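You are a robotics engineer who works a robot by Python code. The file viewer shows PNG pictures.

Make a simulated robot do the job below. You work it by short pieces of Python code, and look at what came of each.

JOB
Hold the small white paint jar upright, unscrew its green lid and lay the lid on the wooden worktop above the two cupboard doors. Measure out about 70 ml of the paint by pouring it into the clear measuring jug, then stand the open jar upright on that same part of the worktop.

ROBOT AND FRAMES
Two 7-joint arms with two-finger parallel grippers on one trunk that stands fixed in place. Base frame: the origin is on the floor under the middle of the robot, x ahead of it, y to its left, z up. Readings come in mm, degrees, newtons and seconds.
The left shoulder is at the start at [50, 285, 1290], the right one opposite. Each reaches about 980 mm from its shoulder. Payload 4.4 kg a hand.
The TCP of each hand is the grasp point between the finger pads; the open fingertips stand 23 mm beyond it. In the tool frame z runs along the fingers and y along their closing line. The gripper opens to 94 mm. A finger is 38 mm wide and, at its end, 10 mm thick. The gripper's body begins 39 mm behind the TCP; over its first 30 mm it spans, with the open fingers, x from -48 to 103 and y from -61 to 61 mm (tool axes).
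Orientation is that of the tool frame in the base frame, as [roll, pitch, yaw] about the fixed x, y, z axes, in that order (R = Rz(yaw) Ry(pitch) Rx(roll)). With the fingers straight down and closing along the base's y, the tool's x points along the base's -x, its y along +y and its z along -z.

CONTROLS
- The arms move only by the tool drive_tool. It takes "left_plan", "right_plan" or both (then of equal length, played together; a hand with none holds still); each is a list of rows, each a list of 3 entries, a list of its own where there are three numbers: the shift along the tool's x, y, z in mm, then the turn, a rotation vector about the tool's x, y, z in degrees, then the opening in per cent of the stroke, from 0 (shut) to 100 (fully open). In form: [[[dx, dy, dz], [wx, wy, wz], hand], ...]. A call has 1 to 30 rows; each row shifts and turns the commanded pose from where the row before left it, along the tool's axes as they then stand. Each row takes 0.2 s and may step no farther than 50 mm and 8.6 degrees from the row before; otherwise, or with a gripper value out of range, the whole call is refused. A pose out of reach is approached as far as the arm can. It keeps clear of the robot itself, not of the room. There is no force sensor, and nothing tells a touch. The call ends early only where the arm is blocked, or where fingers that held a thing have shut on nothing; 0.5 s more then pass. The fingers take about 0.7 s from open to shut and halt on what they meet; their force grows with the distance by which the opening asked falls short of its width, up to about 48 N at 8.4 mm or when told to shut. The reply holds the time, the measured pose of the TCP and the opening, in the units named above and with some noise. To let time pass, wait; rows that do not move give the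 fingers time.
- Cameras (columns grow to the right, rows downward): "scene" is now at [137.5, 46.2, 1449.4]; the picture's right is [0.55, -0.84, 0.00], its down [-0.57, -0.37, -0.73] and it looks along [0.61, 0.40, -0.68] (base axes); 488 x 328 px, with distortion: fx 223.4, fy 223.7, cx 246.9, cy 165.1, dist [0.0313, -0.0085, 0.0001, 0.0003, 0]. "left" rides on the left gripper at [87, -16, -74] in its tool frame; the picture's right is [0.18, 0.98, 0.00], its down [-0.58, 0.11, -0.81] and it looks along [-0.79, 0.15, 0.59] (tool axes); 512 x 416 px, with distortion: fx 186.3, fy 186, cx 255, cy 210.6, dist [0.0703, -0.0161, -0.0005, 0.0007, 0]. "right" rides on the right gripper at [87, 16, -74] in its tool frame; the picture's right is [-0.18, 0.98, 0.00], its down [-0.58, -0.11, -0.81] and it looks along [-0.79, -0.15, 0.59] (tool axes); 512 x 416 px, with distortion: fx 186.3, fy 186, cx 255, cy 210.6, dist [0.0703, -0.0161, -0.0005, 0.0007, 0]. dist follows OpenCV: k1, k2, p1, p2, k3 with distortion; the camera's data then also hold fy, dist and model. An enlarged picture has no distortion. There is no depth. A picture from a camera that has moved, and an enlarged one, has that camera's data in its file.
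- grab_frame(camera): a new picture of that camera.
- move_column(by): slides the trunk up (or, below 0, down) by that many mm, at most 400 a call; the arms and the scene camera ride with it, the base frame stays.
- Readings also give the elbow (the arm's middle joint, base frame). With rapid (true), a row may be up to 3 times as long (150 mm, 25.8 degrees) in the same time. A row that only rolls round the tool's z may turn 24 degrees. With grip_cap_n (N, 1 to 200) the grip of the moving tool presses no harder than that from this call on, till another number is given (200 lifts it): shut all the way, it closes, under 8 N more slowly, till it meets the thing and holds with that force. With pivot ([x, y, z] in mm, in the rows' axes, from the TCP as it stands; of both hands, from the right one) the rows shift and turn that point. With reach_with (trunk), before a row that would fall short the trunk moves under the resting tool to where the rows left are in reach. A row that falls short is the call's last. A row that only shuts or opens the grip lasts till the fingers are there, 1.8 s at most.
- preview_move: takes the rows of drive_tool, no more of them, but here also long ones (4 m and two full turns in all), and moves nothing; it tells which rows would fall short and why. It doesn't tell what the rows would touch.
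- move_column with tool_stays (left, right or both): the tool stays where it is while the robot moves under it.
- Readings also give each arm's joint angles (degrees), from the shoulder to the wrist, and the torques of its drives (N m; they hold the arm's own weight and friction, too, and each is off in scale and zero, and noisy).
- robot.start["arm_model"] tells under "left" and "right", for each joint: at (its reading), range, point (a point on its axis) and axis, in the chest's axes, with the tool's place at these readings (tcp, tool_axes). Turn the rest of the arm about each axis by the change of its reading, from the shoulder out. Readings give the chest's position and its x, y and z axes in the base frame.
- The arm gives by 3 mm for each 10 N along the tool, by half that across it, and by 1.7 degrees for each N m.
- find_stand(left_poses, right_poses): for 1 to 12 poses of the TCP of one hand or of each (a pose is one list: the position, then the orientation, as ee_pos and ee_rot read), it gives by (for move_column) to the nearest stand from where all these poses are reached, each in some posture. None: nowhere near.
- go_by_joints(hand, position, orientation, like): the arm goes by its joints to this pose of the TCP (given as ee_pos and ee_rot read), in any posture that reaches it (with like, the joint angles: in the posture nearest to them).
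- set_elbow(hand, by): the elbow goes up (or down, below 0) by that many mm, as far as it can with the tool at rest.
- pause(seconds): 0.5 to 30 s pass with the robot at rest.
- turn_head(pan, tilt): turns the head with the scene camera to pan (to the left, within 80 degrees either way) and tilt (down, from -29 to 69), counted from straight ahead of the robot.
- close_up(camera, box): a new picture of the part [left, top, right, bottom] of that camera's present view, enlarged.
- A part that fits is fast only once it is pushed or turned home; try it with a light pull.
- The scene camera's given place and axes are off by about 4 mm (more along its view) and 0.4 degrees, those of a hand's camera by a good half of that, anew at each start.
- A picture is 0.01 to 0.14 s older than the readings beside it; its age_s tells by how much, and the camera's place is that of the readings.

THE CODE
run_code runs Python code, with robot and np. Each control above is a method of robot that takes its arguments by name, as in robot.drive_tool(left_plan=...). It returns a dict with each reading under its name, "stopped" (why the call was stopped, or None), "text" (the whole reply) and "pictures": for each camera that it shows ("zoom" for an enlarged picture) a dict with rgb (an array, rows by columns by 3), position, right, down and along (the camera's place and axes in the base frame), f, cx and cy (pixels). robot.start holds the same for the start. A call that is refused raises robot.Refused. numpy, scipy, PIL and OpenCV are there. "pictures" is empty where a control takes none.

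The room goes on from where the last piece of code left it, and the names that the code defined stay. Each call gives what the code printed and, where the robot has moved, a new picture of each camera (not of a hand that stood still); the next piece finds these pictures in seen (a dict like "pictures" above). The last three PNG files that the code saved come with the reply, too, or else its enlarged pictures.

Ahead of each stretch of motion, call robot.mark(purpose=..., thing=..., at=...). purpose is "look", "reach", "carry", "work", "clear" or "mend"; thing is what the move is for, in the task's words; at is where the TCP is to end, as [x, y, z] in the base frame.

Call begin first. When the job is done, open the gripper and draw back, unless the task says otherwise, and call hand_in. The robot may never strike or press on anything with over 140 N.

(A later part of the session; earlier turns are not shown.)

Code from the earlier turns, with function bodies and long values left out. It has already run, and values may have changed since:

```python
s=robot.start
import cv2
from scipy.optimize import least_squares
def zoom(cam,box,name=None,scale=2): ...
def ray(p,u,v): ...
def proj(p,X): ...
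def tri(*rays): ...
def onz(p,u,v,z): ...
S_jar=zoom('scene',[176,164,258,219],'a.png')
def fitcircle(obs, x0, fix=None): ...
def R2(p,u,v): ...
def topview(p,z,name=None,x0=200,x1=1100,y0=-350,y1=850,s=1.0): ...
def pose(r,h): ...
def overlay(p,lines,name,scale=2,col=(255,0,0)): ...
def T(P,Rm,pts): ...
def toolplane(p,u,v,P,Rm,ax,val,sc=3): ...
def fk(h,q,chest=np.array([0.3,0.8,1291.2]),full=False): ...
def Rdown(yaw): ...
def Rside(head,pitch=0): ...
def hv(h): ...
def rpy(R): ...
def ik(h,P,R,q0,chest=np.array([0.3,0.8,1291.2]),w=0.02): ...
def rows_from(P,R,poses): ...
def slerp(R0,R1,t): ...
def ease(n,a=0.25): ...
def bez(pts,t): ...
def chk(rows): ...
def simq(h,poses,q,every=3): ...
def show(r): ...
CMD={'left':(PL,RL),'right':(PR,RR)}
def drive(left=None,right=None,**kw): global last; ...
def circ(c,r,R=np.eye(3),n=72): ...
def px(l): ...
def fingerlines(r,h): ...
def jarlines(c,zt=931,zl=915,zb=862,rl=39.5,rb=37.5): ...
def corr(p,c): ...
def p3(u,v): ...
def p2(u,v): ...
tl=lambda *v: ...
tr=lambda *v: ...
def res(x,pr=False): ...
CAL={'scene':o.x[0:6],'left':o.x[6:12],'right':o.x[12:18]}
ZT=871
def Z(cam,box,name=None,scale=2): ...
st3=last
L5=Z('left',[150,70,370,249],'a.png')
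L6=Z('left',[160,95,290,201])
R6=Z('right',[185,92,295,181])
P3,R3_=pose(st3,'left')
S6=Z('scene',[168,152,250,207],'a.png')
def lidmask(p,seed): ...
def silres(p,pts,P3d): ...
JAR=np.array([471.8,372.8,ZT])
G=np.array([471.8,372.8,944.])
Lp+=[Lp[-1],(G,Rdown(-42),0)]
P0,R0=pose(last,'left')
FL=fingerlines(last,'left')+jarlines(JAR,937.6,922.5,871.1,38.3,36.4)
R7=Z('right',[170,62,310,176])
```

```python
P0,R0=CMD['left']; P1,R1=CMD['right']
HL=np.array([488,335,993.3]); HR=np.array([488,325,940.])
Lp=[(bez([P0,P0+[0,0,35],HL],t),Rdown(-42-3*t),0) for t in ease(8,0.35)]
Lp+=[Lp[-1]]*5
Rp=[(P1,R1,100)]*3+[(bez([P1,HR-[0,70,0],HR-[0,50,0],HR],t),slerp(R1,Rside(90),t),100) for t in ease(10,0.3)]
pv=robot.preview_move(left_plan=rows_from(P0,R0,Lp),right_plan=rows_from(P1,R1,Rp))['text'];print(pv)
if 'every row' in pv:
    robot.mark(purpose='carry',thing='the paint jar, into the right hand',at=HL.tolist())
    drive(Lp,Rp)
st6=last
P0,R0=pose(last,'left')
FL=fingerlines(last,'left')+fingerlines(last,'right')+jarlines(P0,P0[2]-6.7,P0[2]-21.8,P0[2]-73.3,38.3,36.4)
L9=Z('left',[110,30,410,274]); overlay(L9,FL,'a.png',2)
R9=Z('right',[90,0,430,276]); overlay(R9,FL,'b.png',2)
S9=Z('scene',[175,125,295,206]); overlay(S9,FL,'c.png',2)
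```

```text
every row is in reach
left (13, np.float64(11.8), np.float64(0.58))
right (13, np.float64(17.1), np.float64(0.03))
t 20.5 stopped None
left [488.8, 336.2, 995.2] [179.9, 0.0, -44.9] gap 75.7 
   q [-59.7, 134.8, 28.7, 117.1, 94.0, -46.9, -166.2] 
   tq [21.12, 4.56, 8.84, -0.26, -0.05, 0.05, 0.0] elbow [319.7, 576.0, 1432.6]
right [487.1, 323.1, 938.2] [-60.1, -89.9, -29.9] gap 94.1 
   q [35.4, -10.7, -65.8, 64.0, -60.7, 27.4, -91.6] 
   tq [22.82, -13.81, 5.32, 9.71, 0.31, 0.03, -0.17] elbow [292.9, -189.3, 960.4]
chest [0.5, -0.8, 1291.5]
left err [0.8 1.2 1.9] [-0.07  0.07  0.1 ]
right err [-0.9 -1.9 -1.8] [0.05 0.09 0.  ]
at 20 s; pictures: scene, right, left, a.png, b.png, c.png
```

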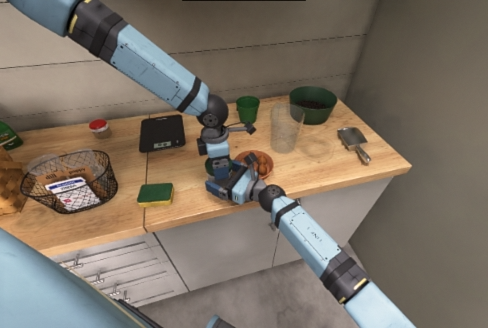

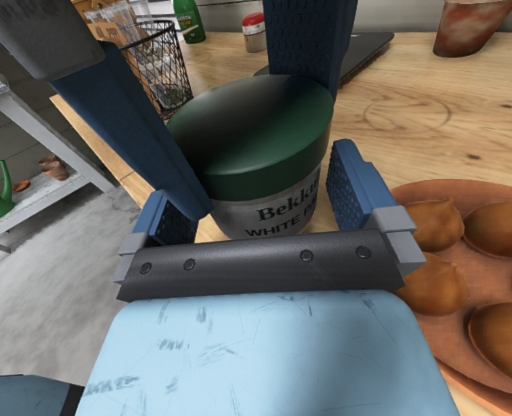

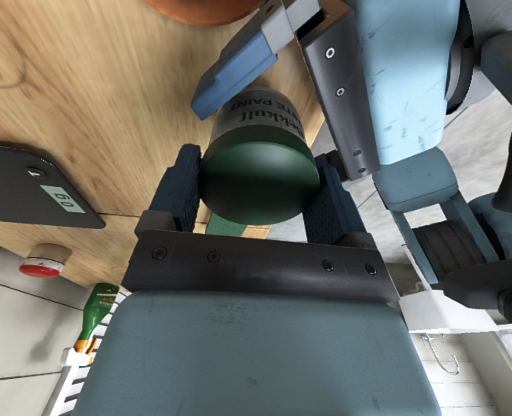

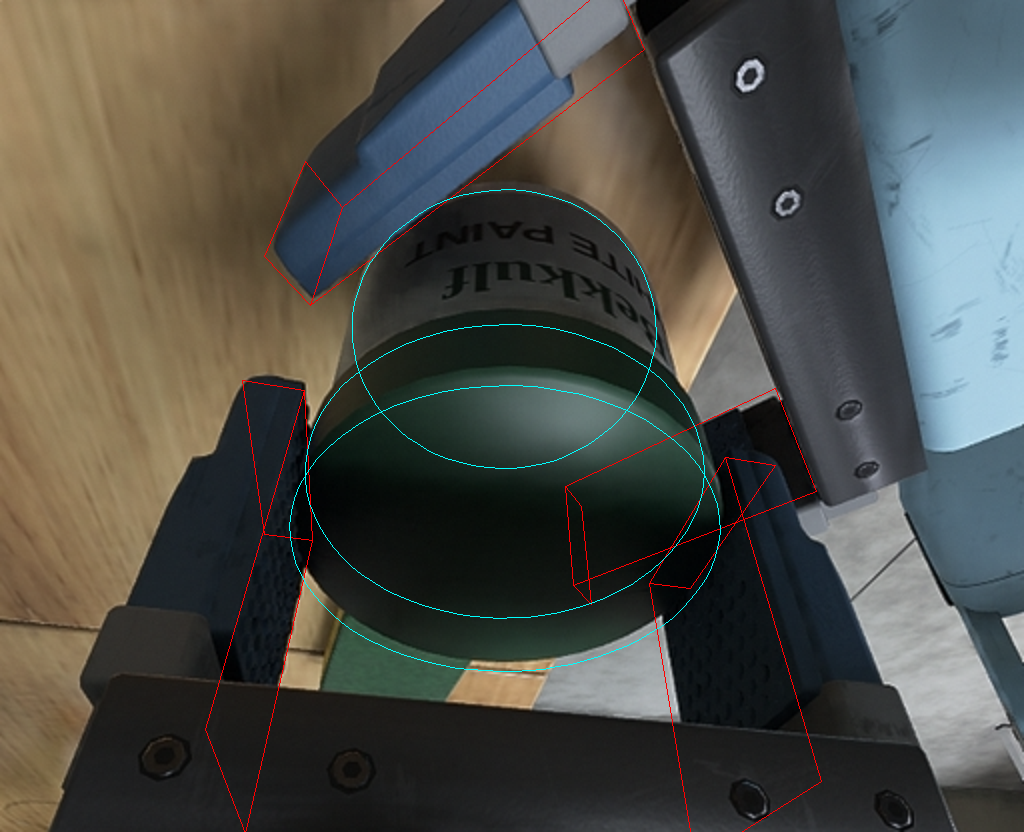

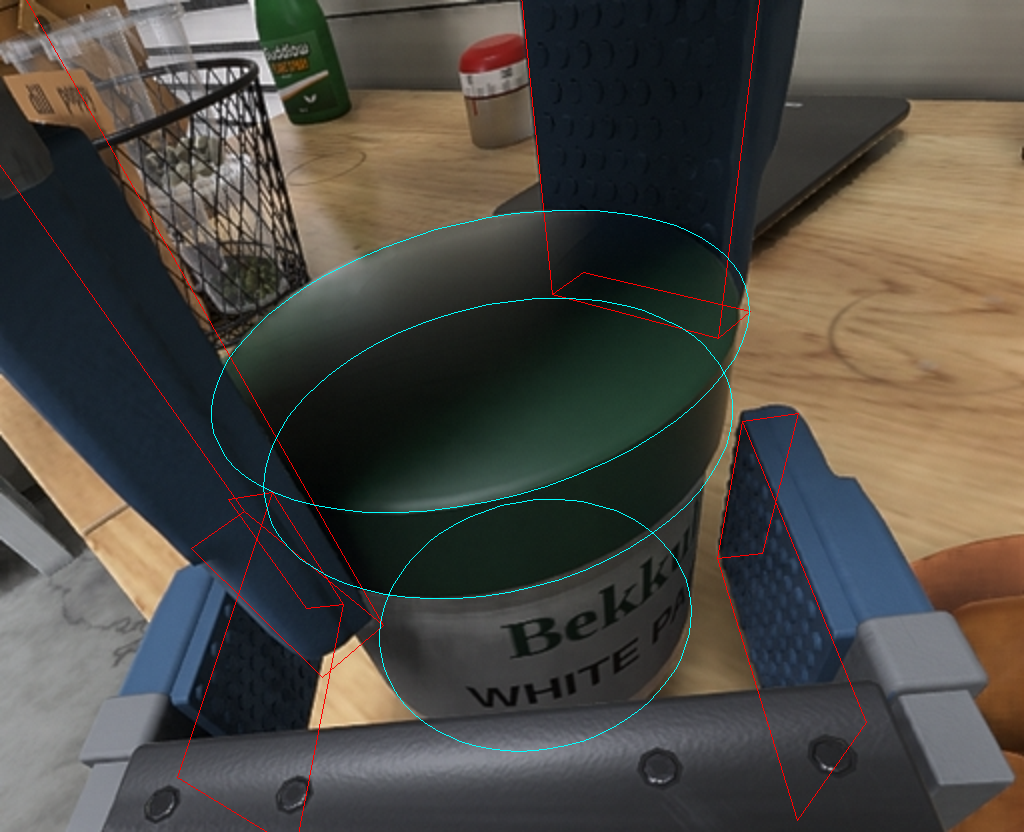

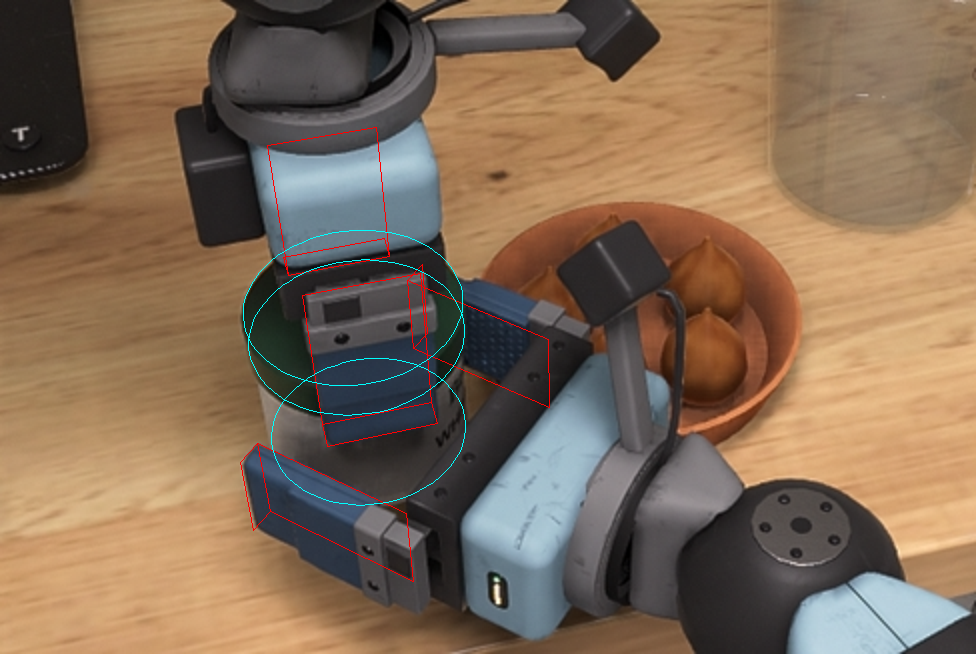

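```python
for i in range(3):
    g=robot.grab_frame(camera='left'); print([k for k in g.keys()], g.get('left_ee_pos'), g['pictures']['left']['position'])
    g=robot.grab_frame(camera='right'); print(g.get('right_ee_pos'), g['pictures']['right']['position'])
def cam_in_tool(r,h):
    P,Rm=pose(r,h); p=r['pictures'][h]; return Rm.T@(p['position']-P), Rm.T@np.c_[p['right'],p['down'],p['along']]
for h in ('left','right'):
    print(cam_in_tool(s,h))
print(last['pictures'].keys())
CT={h:cam_in_tool(s,h) for h in ('left','right')}
def tool_from_cam(h):
    p=robot.grab_frame(camera=h)['pictures'][h]; Rm=np.c_[p['right'],p['down'],p['along']]@CT[h][1].T
    U,_,Vt=np.linalg.svd(Rm); Rm=U@Vt
    return p['position']-Rm@CT[h][0],Rm
for h in ('left','right'): print(np.round(tool_from_cam(h)[0],1))
```

```text
['stopped', 'text', 'taken', 'pictures'] None [ 561.4  286.  1067.7]
None [ 504.4  249.5 1026.4]
['stopped', 'text', 'taken', 'pictures'] None [ 561.4  286.  1067.7]
None [ 504.4  249.5 1026.4]
['stopped', 'text', 'taken', 'pictures'] None [ 561.4  286.  1067.7]
None [ 504.4  249.5 1026.4]
(array([ 86.9       , -17.17431001, -72.03008452]), array([[ 1.84700000e-01, -5.80600000e-01, -7.93000000e-01],
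       [ 9.82800074e-01,  1.09708315e-01,  1.48468981e-01],
       [ 8.15310089e-04, -8.06809752e-01,  5.90860027e-01]]))
(array([ 86.42989552,  15.7       , -74.34926469]), array([[-1.84799893e-01, -5.80292379e-01, -7.93231679e-01],
       [ 9.82800000e-01, -1.09300000e-01, -1.49000000e-01],
       [-2.22536834e-04, -8.07014030e-01,  5.90416450e-01]]))
dict_keys([])
[487.6 335.  995.7]
[488.8 324.1 940.1]
at 20 s; pictures: none, as the robot has not moved
```

```python
HR=np.array([488.5,326.5,940.])
robot.mark(purpose='reach',thing='the body of the paint jar, to hold it upright',at=HR.tolist())
drive(right=[(HR,Rside(90),0),(HR,Rside(90),0)])
st7=last
Ra=Z('right',[150,60,370,239],'a.png'); La=Z('left',[150,70,370,249])
if last['stopped'] is None and 68<last['right_finger_gap']<76:
    robot.mark(purpose='work',thing='the green lid, unscrewed',at=(HL+[0,0,3]).tolist())
    drive(left=[(HL+[0,0,3*a_/360],Rdown(-45+a_),0) for a_ in (4,12,24,39,54,69,82,90)])
    Rb=Z('right',[150,60,370,239],'b.png'); Lb=Z('left',[150,70,370,249],'c.png')
```

```text
right (2, np.float64(1.6), np.float64(0.0))
t 21.5 stopped None
left [488.8, 336.3, 995.1] [179.8, 0.0, -44.9] gap 75.7 
   q [-59.7, 134.8, 28.7, 117.1, 94.0, -46.9, -166.2] 
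   tq [21.48, 5.9, 8.51, -0.87, -0.01, 0.19, -0.03] elbow [319.7, 576.0, 1432.6]
right [489.1, 324.1, 939.7] [-63.7, -90.0, -26.5] gap 72.5 
   q [35.6, -11.0, -65.7, 63.6, -60.7, 27.4, -91.8] 
   tq [21.28, -14.23, 5.51, 9.77, 0.41, 0.13, 0.11] elbow [291.6, -186.8, 965.4]
chest [0.4, -0.7, 1291.5]
left err [0.8 1.3 1.8] [-0.14  0.14  0.1 ]
right err [ 0.6 -2.4 -0.3] [ 0.   0.  -0.2]
left (8, np.float64(0.1), np.float64(15.0))
t 23.5 stopped None
left [488.7, 335.5, 994.1] [-179.8, -0.1, 44.9] gap 75.4 
   q [-57.9, 137.1, 25.8, 117.2, 95.6, -44.4, -76.4] 
   tq [21.2, 5.31, 9.18, -0.96, -0.13, 0.44, -0.05] elbow [323.5, 565.7, 1443.1]
right [488.7, 323.6, 939.7] [-33.2, -90.0, -56.7] gap 72.5 
   q [35.5, -11.0, -65.7, 63.6, -60.6, 27.7, -91.8] 
   tq [21.87, -15.34, 4.86, 9.22, 0.48, 0.24, 0.07] elbow [291.6, -186.8, 965.4]
chest [0.3, -0.7, 1291.5]
left err [0.7 0.5 0.1] [ 0.21  0.07 -0.1 ]
right err [ 0.2 -2.9 -0.3] [0.  0.  0.1]
at 24 s; pictures: scene, right, left, a.png, b.png, c.png
```

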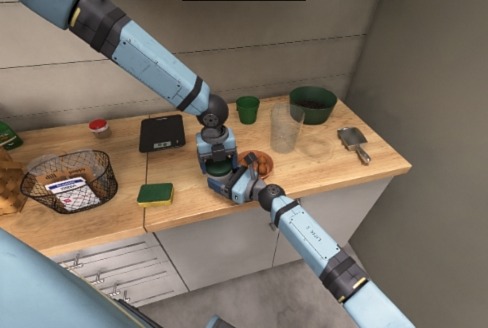

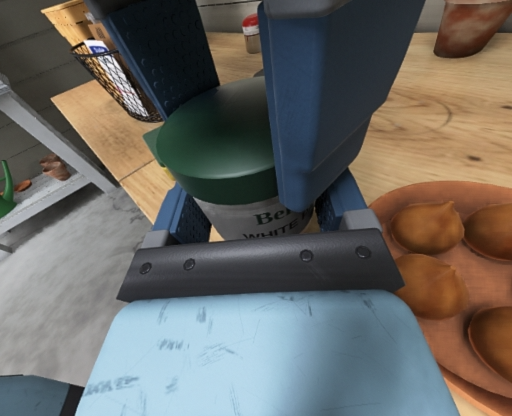

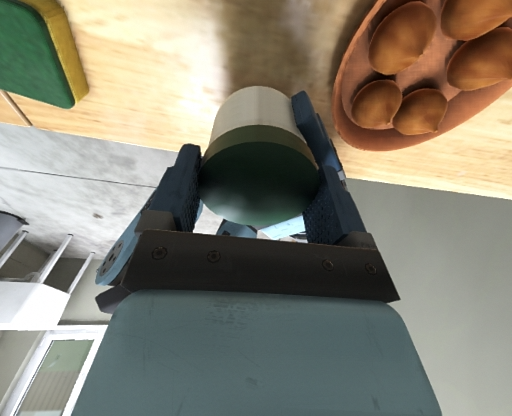

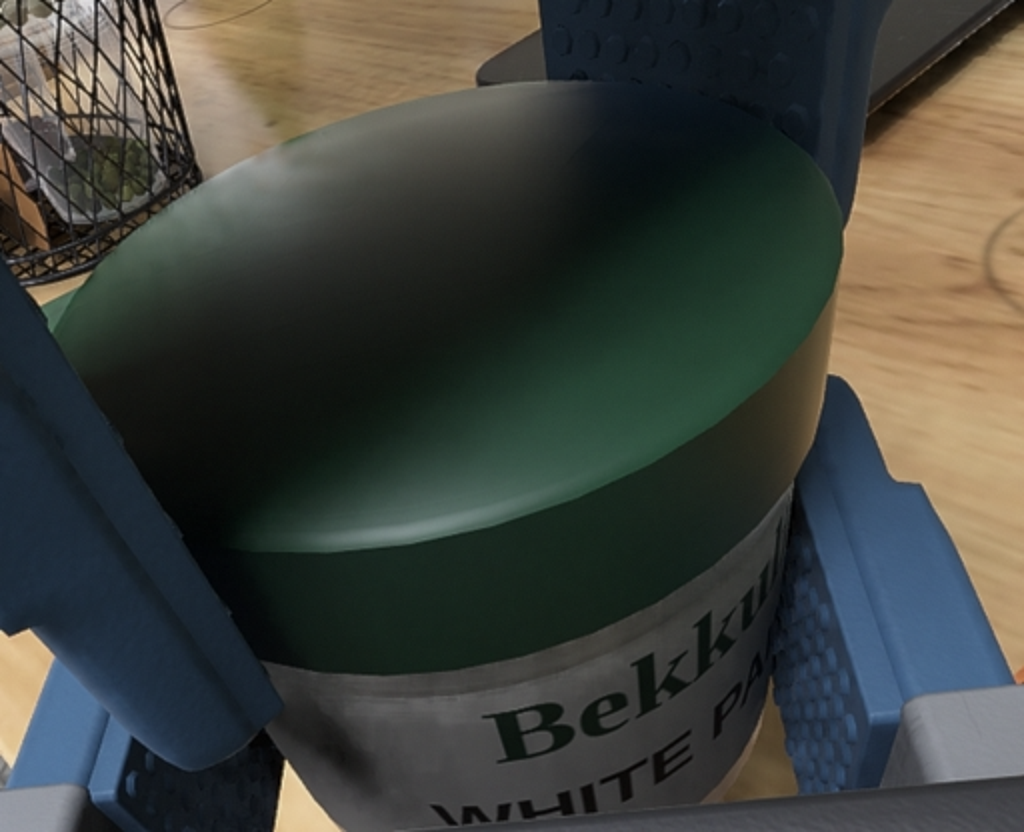

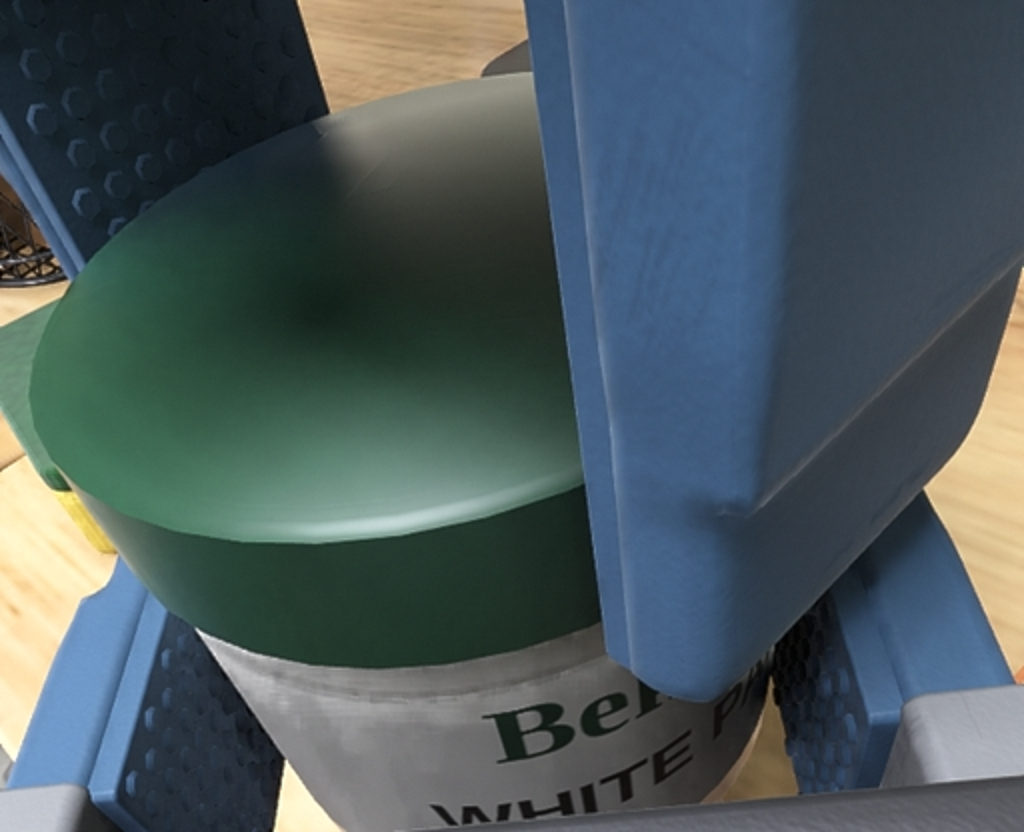

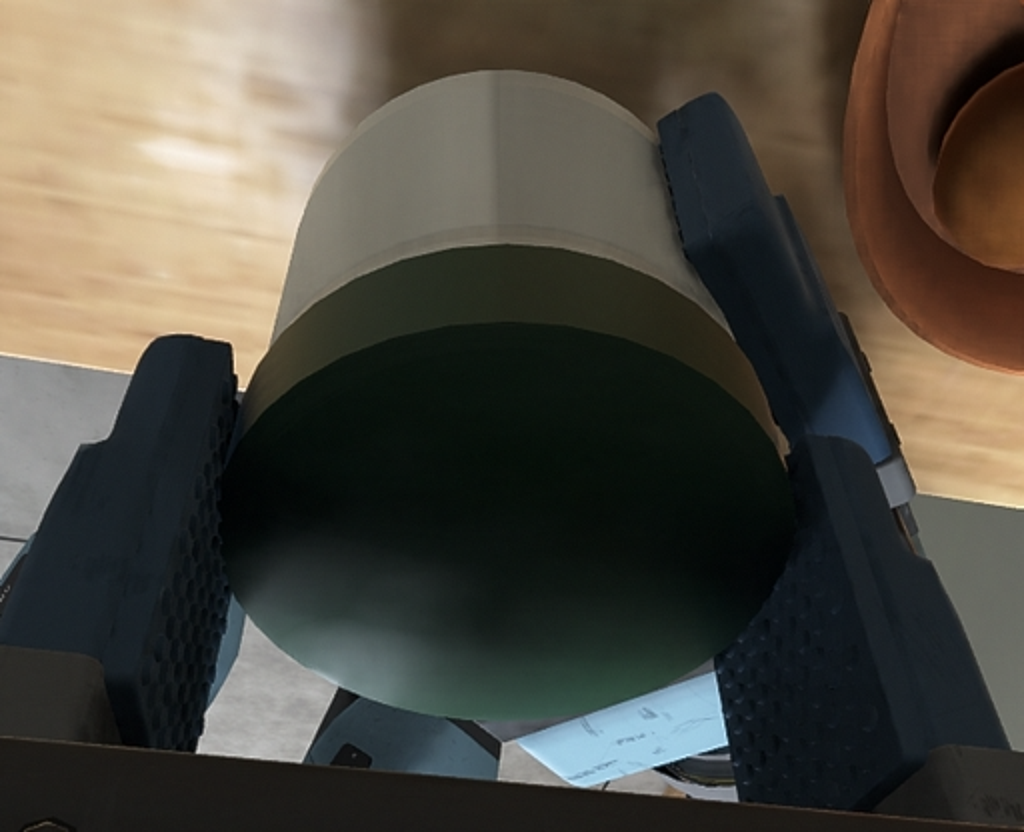

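```python
angs=90+243*ease(15,0.18)
Lp=[(HL+[0,0,0.3+4.2*a_/360],Rdown(-45+a_),0) for a_ in angs]
pv=robot.preview_move(left_plan=rows_from(*CMD['left'],Lp))['text'];print(pv)
if 'every row' in pv:
    drive(left=Lp)
    Rc=Z('right',[150,60,370,239],'a.png'); Lc=Z('left',[150,70,370,249],'b.png'); Sc=Z('scene',[180,135,270,196],'c.png')
```

```text
every row is in reach
left (15, np.float64(0.6), np.float64(19.7))
t 27.0 stopped None
left [487.9, 336.0, 997.9] [-179.8, 0.0, -72.0] gap 75.4 
   q [-56.5, 138.4, 24.1, 117.6, 96.7, -42.9, 166.4] 
   tq [20.24, 6.29, 8.0, -1.31, -0.05, 0.16, -0.05] elbow [326.7, 557.6, 1454.0]
right [488.1, 324.8, 939.9] [169.5, -89.9, 100.5] gap 72.5 
   q [35.6, -11.0, -65.8, 63.7, -60.7, 27.5, -91.6] 
   tq [22.02, -14.02, 6.26, 9.98, 0.73, 0.24, 0.02] elbow [293.9, -185.4, 961.7]
chest [-0.3, 0.1, 1289.8]
left err [-0.1  1.   0.4] [ 0.06 -0.19  0.  ]
right err [-0.4 -1.7 -0.1] [-0.1  -0.02 -0.  ]
at 27 s; pictures: scene, right, left, a.png, b.png, c.png
```

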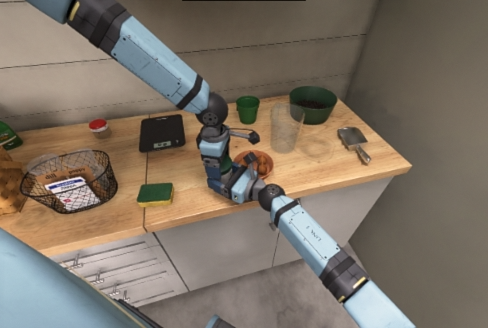

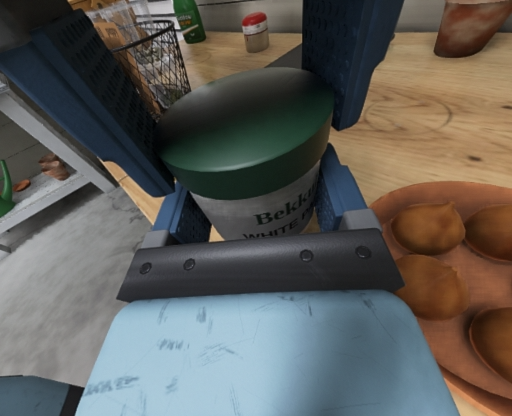

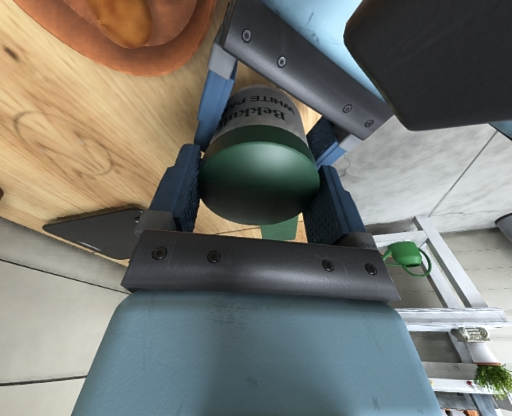

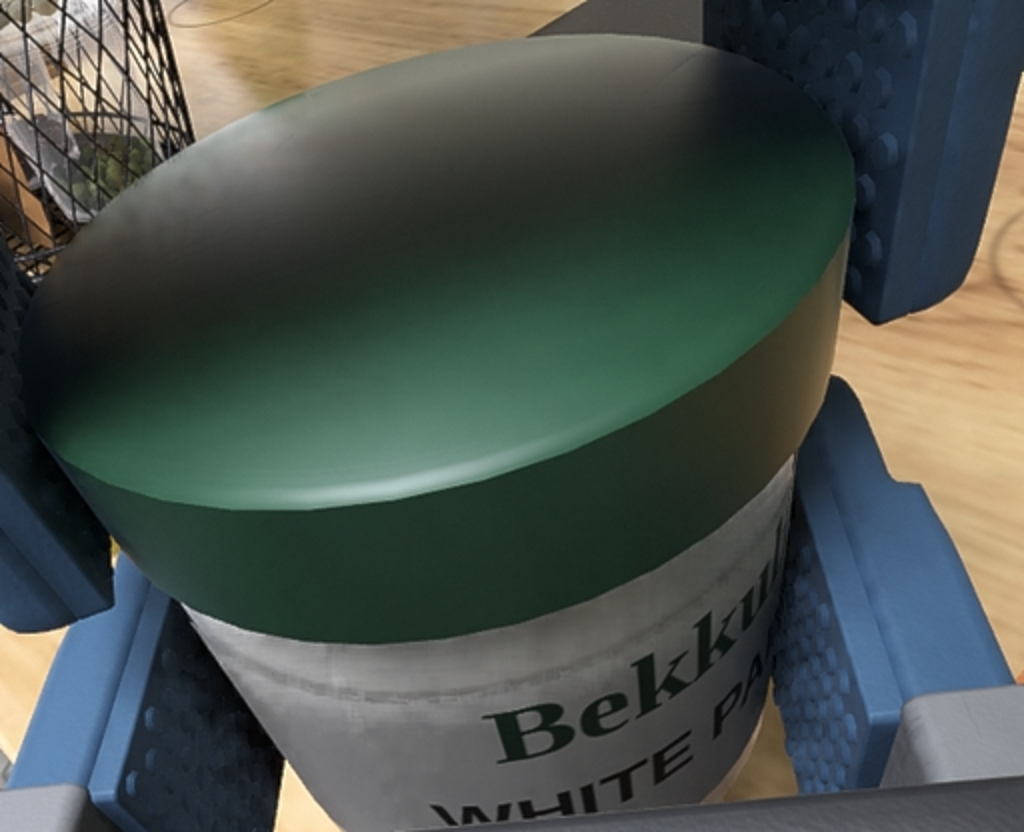

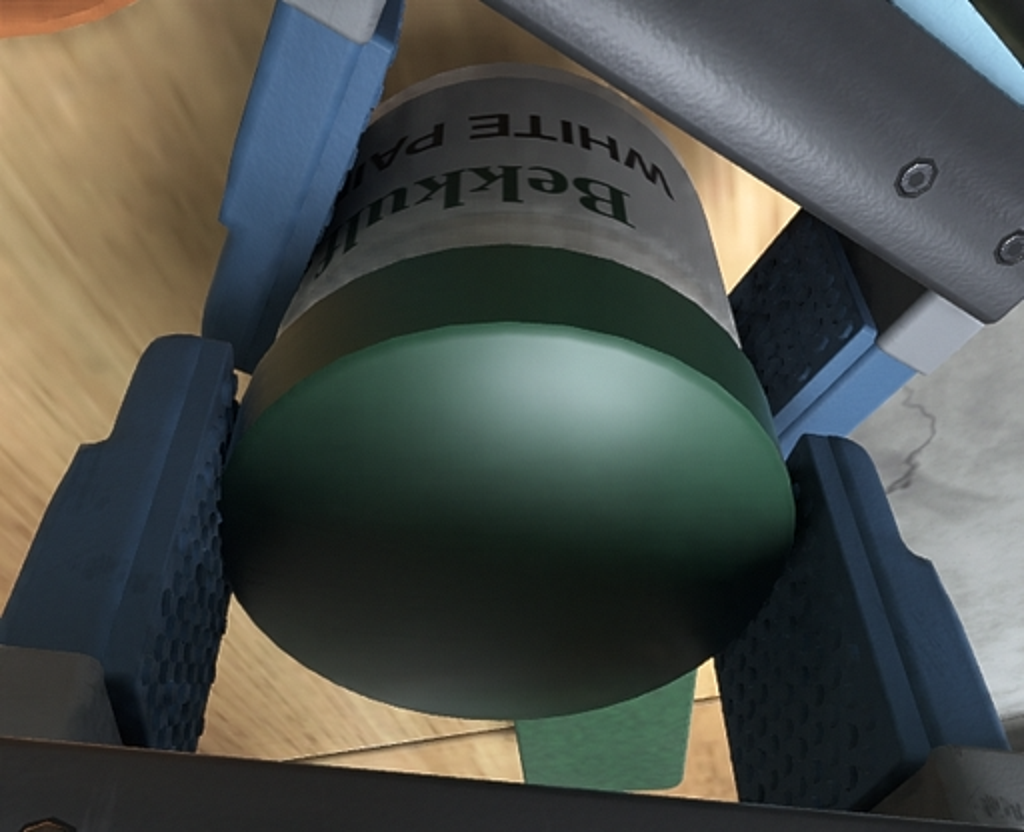

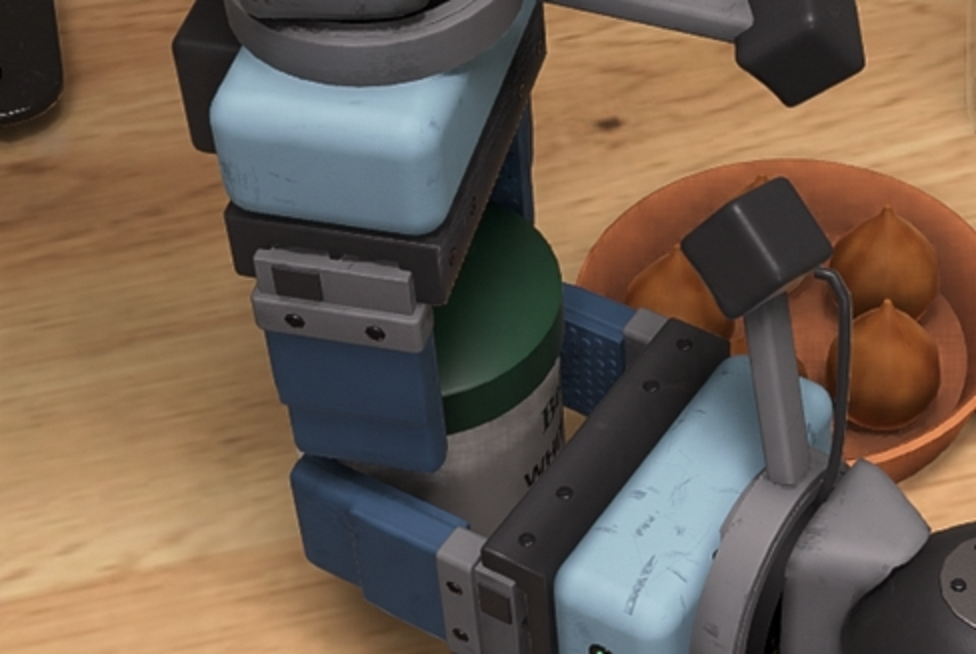

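```python
P0,R0=CMD['left']
drive(left=[(P0+[0,0,1.5],R0,0),(P0+[0,0,3],R0,0)])
Rd=Z('right',[150,60,370,239],'a.png')
def lidedge(p,col=200):
    c=p['rgb'][270:360,col-3:col+4].astype(float).mean(1)[:,0]; g=np.diff(c); return 270+np.argmax(g)
print([lidedge(p) for p in (Ra,Rb,Rc,Rd)])
```

```text
left (2, np.float64(1.5), np.float64(0.0))
t 27.7 stopped None
left [488.4, 334.3, 1000.9] [-179.8, 0.0, -72.0] gap 75.4 
   q [-56.2, 138.2, 24.2, 117.7, 97.0, -43.1, 166.2] 
   tq [20.78, 5.77, 7.62, -0.82, 0.06, 0.0, -0.15] elbow [324.5, 557.9, 1454.7]
right [488.0, 324.9, 939.7] [152.0, -89.9, 117.9] gap 72.5 
   q [35.6, -10.9, -65.8, 63.7, -60.7, 27.5, -91.6] 
   tq [22.18, -14.63, 6.0, 10.21, 0.57, 0.14, 0.02] elbow [293.9, -185.4, 961.7]
chest [-0.3, 0.3, 1289.8]
left err [ 0.4 -0.7  0.4] [ 0.06 -0.19  0.  ]
right err [-0.5 -1.6 -0.3] [-0.09 -0.05 -0.1 ]
[np.int64(336), np.int64(333), np.int64(320), np.int64(310)]
at 28 s; pictures: scene, right, a.png
```

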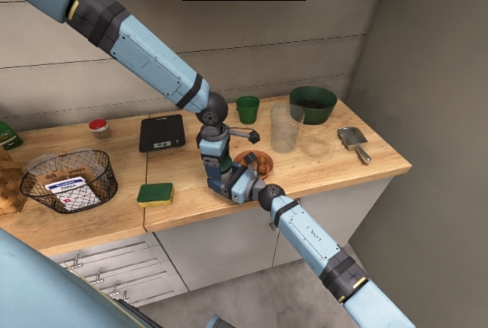

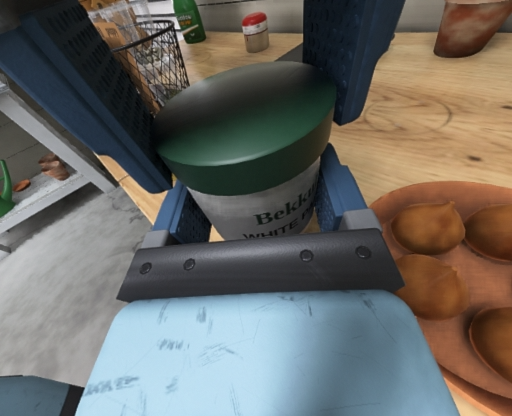

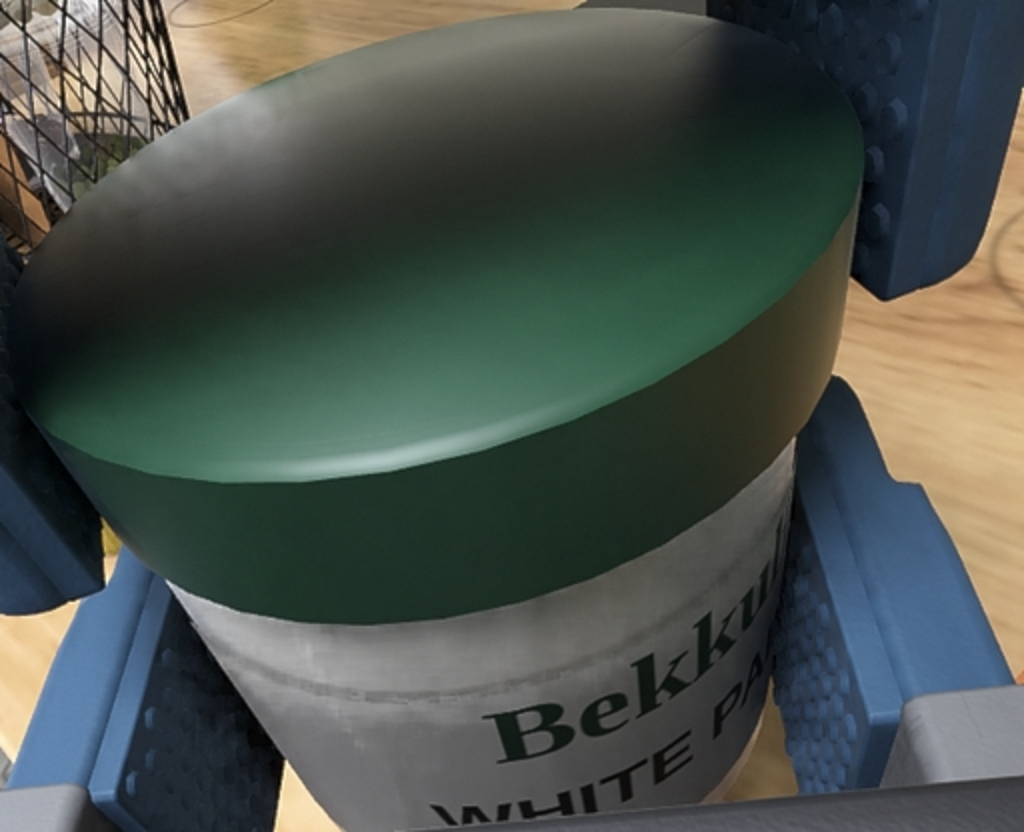

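```python
P0,R0=CMD['left']
LID=np.array([595,465,895.5])
up=[(P0+[0,0,z],R0,0) for z in (4,12,22)]
A=P0+[0,0,22]
ts=np.linspace(0,1,17)[1:]; ts=1-(1-ts)**1.25
ys=288-112*ease(16,0.14)
mid=[(bez([A,A+[0,0,35],A+[60,85,35],LID+[0,0,120],LID+[0,0,8]],t),Rdown(y),0) for t,y in zip(ts,ys)]
dn=[(LID+[0,0,z],Rdown(176),0) for z in (3,0)]
Lp=up+mid+dn
print(np.round([p[0] for p in Lp])); print(chk(rows_from(P0,R0,Lp)))
pv=robot.preview_move(left_plan=rows_from(P0,R0,Lp))['text'];print(pv)
if 'every row' in pv:
    robot.mark(purpose='carry',thing='the green lid, to the worktop above the cupboard doors',at=LID.tolist())
    drive(left=Lp)
    st8=last
    Re=Z('right',[150,60,370,239],'a.png'); Le=Z('left',[130,100,390,311],'b.png'); Se=Z('scene',[165,110,255,171],'c.png')
```

```text
[[ 488.  335. 1004.]
 [ 488.  335. 1012.]
 [ 488.  335. 1022.]
 [ 490.  338. 1032.]
 [ 495.  345. 1039.]
 [ 503.  356. 1043.]
 [ 513.  369. 1045.]
 [ 524.  383. 1044.]
 [ 535.  396. 1040.]
 [ 546.  410. 1034.]
 [ 556.  423. 1025.]
 [ 566.  434. 1014.]
 [ 574.  443. 1001.]
 [ 581.  451.  987.]
 [ 587.  457.  970.]
 [ 591.  461.  953.]
 [ 593.  464.  935.]
 [ 595.  465.  917.]
 [ 595.  465.  904.]
 [ 595.  465.  898.]
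 [ 595.  465.  896.]]
(21, np.float64(18.5), np.float64(8.12))
left hand would fall short: row 19, 20 (row 19: joint 1, 2 at its end (1 is at the shoulder); short by 12.0 mm and 1.0 degrees; another posture of the arm reaches the last pose; with reach_with the robot looks for a place from which the rows are in reach)
at 28 s; pictures: scene
```

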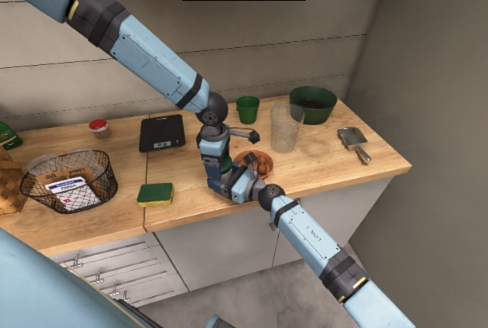

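```python
LID=np.array([545,480,895.5])
mid=[(bez([A,A+[0,0,35],A+[32,95,35],LID+[0,0,120],LID+[0,0,8]],t),Rdown(y),0) for t,y in zip(ts,ys)]
dn=[(LID+[0,0,z],Rdown(176),0) for z in (3,0)]
Lp=up+mid+dn
q=simq('left',Lp,last['left_joint angles'],5)
pv=robot.preview_move(left_plan=rows_from(P0,R0,Lp))['text'];print(pv)
if 'every row' in pv:
    robot.mark(purpose='carry',thing='the green lid, to the worktop above the cupboard doors',at=LID.tolist())
    drive(left=Lp)
    st8=last
    Re=Z('right',[150,60,370,239],'a.png'); Le=Z('left',[130,100,390,311],'b.png'); Se=Z('scene',[150,115,240,176],'c.png')
```

```text
0 [-56. 138.  24. 118.  97. -43. 166.] 0.0 elbow [ 324.  559. 1455.]
5 [-51. 133.  25. 117. 101. -49. 144.] 0.0 elbow [ 290.  586. 1462.]
10 [-54. 126.  26. 109. 101. -53.  92.] 0.0 elbow [ 264.  622. 1425.]
15 [-65. 125.  28. 100. 100. -48.  45.] 0.0 elbow [ 283.  625. 1380.]
20 [-65. 146.   5.  96. 130. -23.  14.] 2.2 elbow [ 375.  519. 1421.]
every row is in reach
left (21, np.float64(18.3), np.float64(8.12))
t 32.2 stopped None
left [545.7, 480.2, 896.5] [179.9, 0.2, 176.1] gap 75.4 
   q [-66.5, 139.7, 11.5, 95.5, 116.6, -29.2, 22.4] 
   tq [22.31, 5.19, 5.41, -2.46, -0.01, -0.01, 0.01] elbow [357.4, 551.6, 1402.1]
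right [488.3, 324.6, 939.8] [153.1, -89.9, 116.8] gap 72.5 
   q [35.5, -11.0, -65.7, 63.5, -60.7, 27.6, -91.9] 
   tq [21.58, -14.72, 5.44, 9.71, 0.7, 0.14, -0.07] elbow [292.7, -186.6, 963.6]
chest [0.3, -0.0, 1292.5]
left err [0.7 0.2 1. ] [ 0.09 -0.21  0.1 ]
right err [-0.2 -1.9 -0.2] [-0.09 -0.05 -0.1 ]
at 32 s; pictures: scene, left, a.png, b.png, c.png
```

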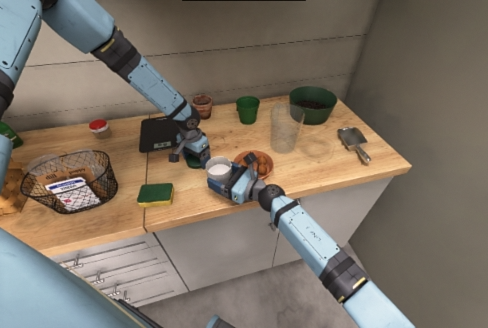

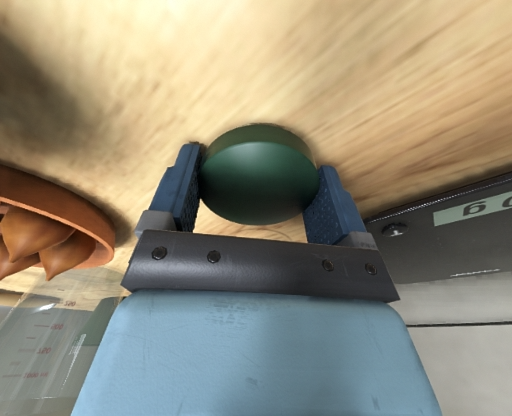

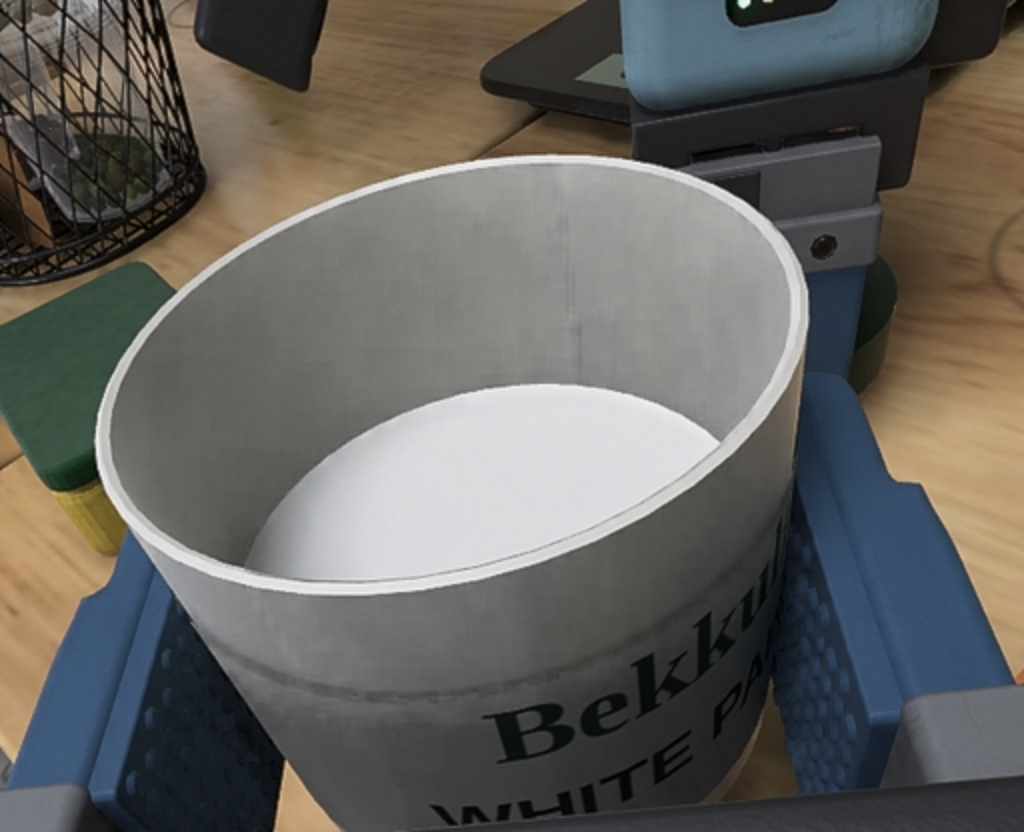

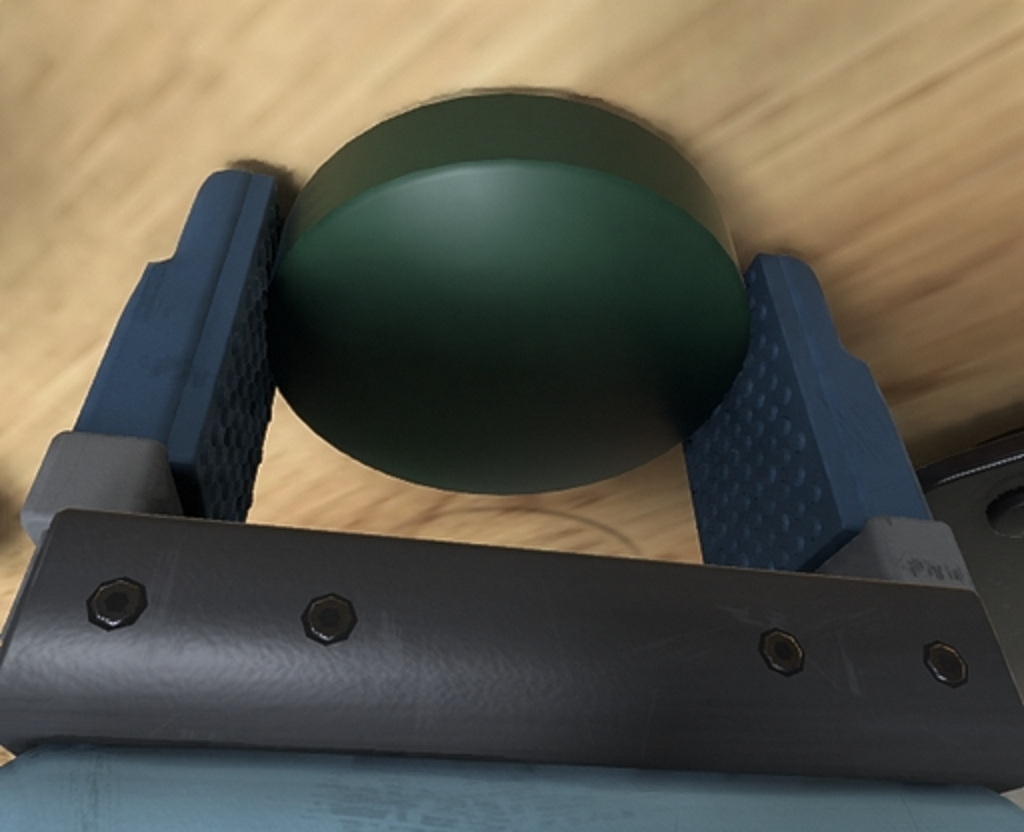

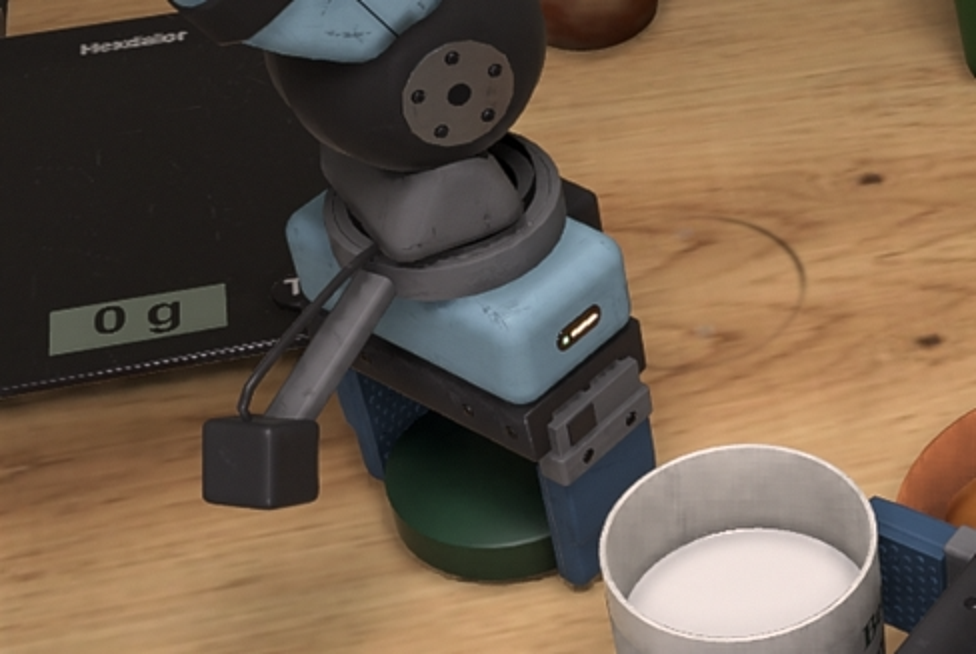

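```python
LJ0=Z('left',[0,255,190,410],'a.png',3)
# right camera in tool frame (nominal mounting + correction)
def intool(p,h):
    q=dict(p); q['position']=np.array([87,16 if h=='right' else -16,-74.]); B=CT[h][1]
    q['right'],q['down'],q['along']=B.T; return corr(q,CAL[h])
Rt0=intool(Re,'right')
outer=px([(96,445),(115,368),(180,290),(270,228),(400,177),(560,155),(680,172),(760,213),(808,300),(790,375),(730,458),(640,522),(520,570),(350,596),(230,581),(130,528)])
inner=px([(110,445),(128,370),(190,297),(275,236),(400,185),(560,163),(678,180),(752,219),(791,300),(775,370),(720,443),(635,508),(515,556),(350,581),(235,566),(143,516)])
lev=px([(250,555),(280,495),(340,447),(420,407),(540,383),(630,394),(690,418),(715,437)])
def onx(p,u,v,x):
    o,d=ray(p,u,v); return o+d*(x-o[0])/d[0]
def cres(p,pts,x,cy,cz,r): return [np.hypot(*(onx(p,u,v,x)[1:]-[cy,cz]))-r for u,v in pts]
for ro in (36.3,36.6,37):
    o=least_squares(lambda x:cres(Rt0,outer,x[0],x[1],x[2],ro)+cres(Rt0,inner,x[0],x[1],x[2],x[3])+cres(Rt0,lev,x[4],x[1],x[2],x[3]),[45,0,11,35,10]); print(ro,np.round(o.x,2),np.round(np.std(o.fun),2))
PRn,RRn=pose(last,'right')
so=px([(599,548),(620,497),(680,458),(750,445),(820,460),(868,500),(878,540),(855,595),(800,632),(730,643),(660,628),(612,588)])
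sl=px([(630,592),(655,560),(700,537),(755,528),(810,537),(850,560)])
f=fitcircle([(Se,so)],[488,335,985,36.5],{2:985});print(f)
print(fitcircle([(Se,sl)],[488,335,950,35],{0:f[0][0],1:f[0][1],3:f[0][3]-1.7}))
```

```text
36.3 [40.96 -1.92 10.85 34.57  9.64] 0.25
36.6 [40.55 -2.04 11.54 34.86  8.97] 0.25
37 [40.   -2.2  12.47 35.24  8.08] 0.25
(array([483.60162799, 331.90462523, 985.00000053,  36.4122316 ]), array([ 0.4,  0.7,  0.1, -0.1, -0.5, -0.2, -0.1,  0.5,  0.7, -0.2, -0.7,
       -0.5,  0. ]))
(array([483.60150385, 331.90477307, 954.52641102,  34.71223402]), array([ 0.3,  0.9,  0.3, -0.3, -0.6, -0.6, -0. ,  0. ,  0. ]))
at 32 s; pictures: a.png
```

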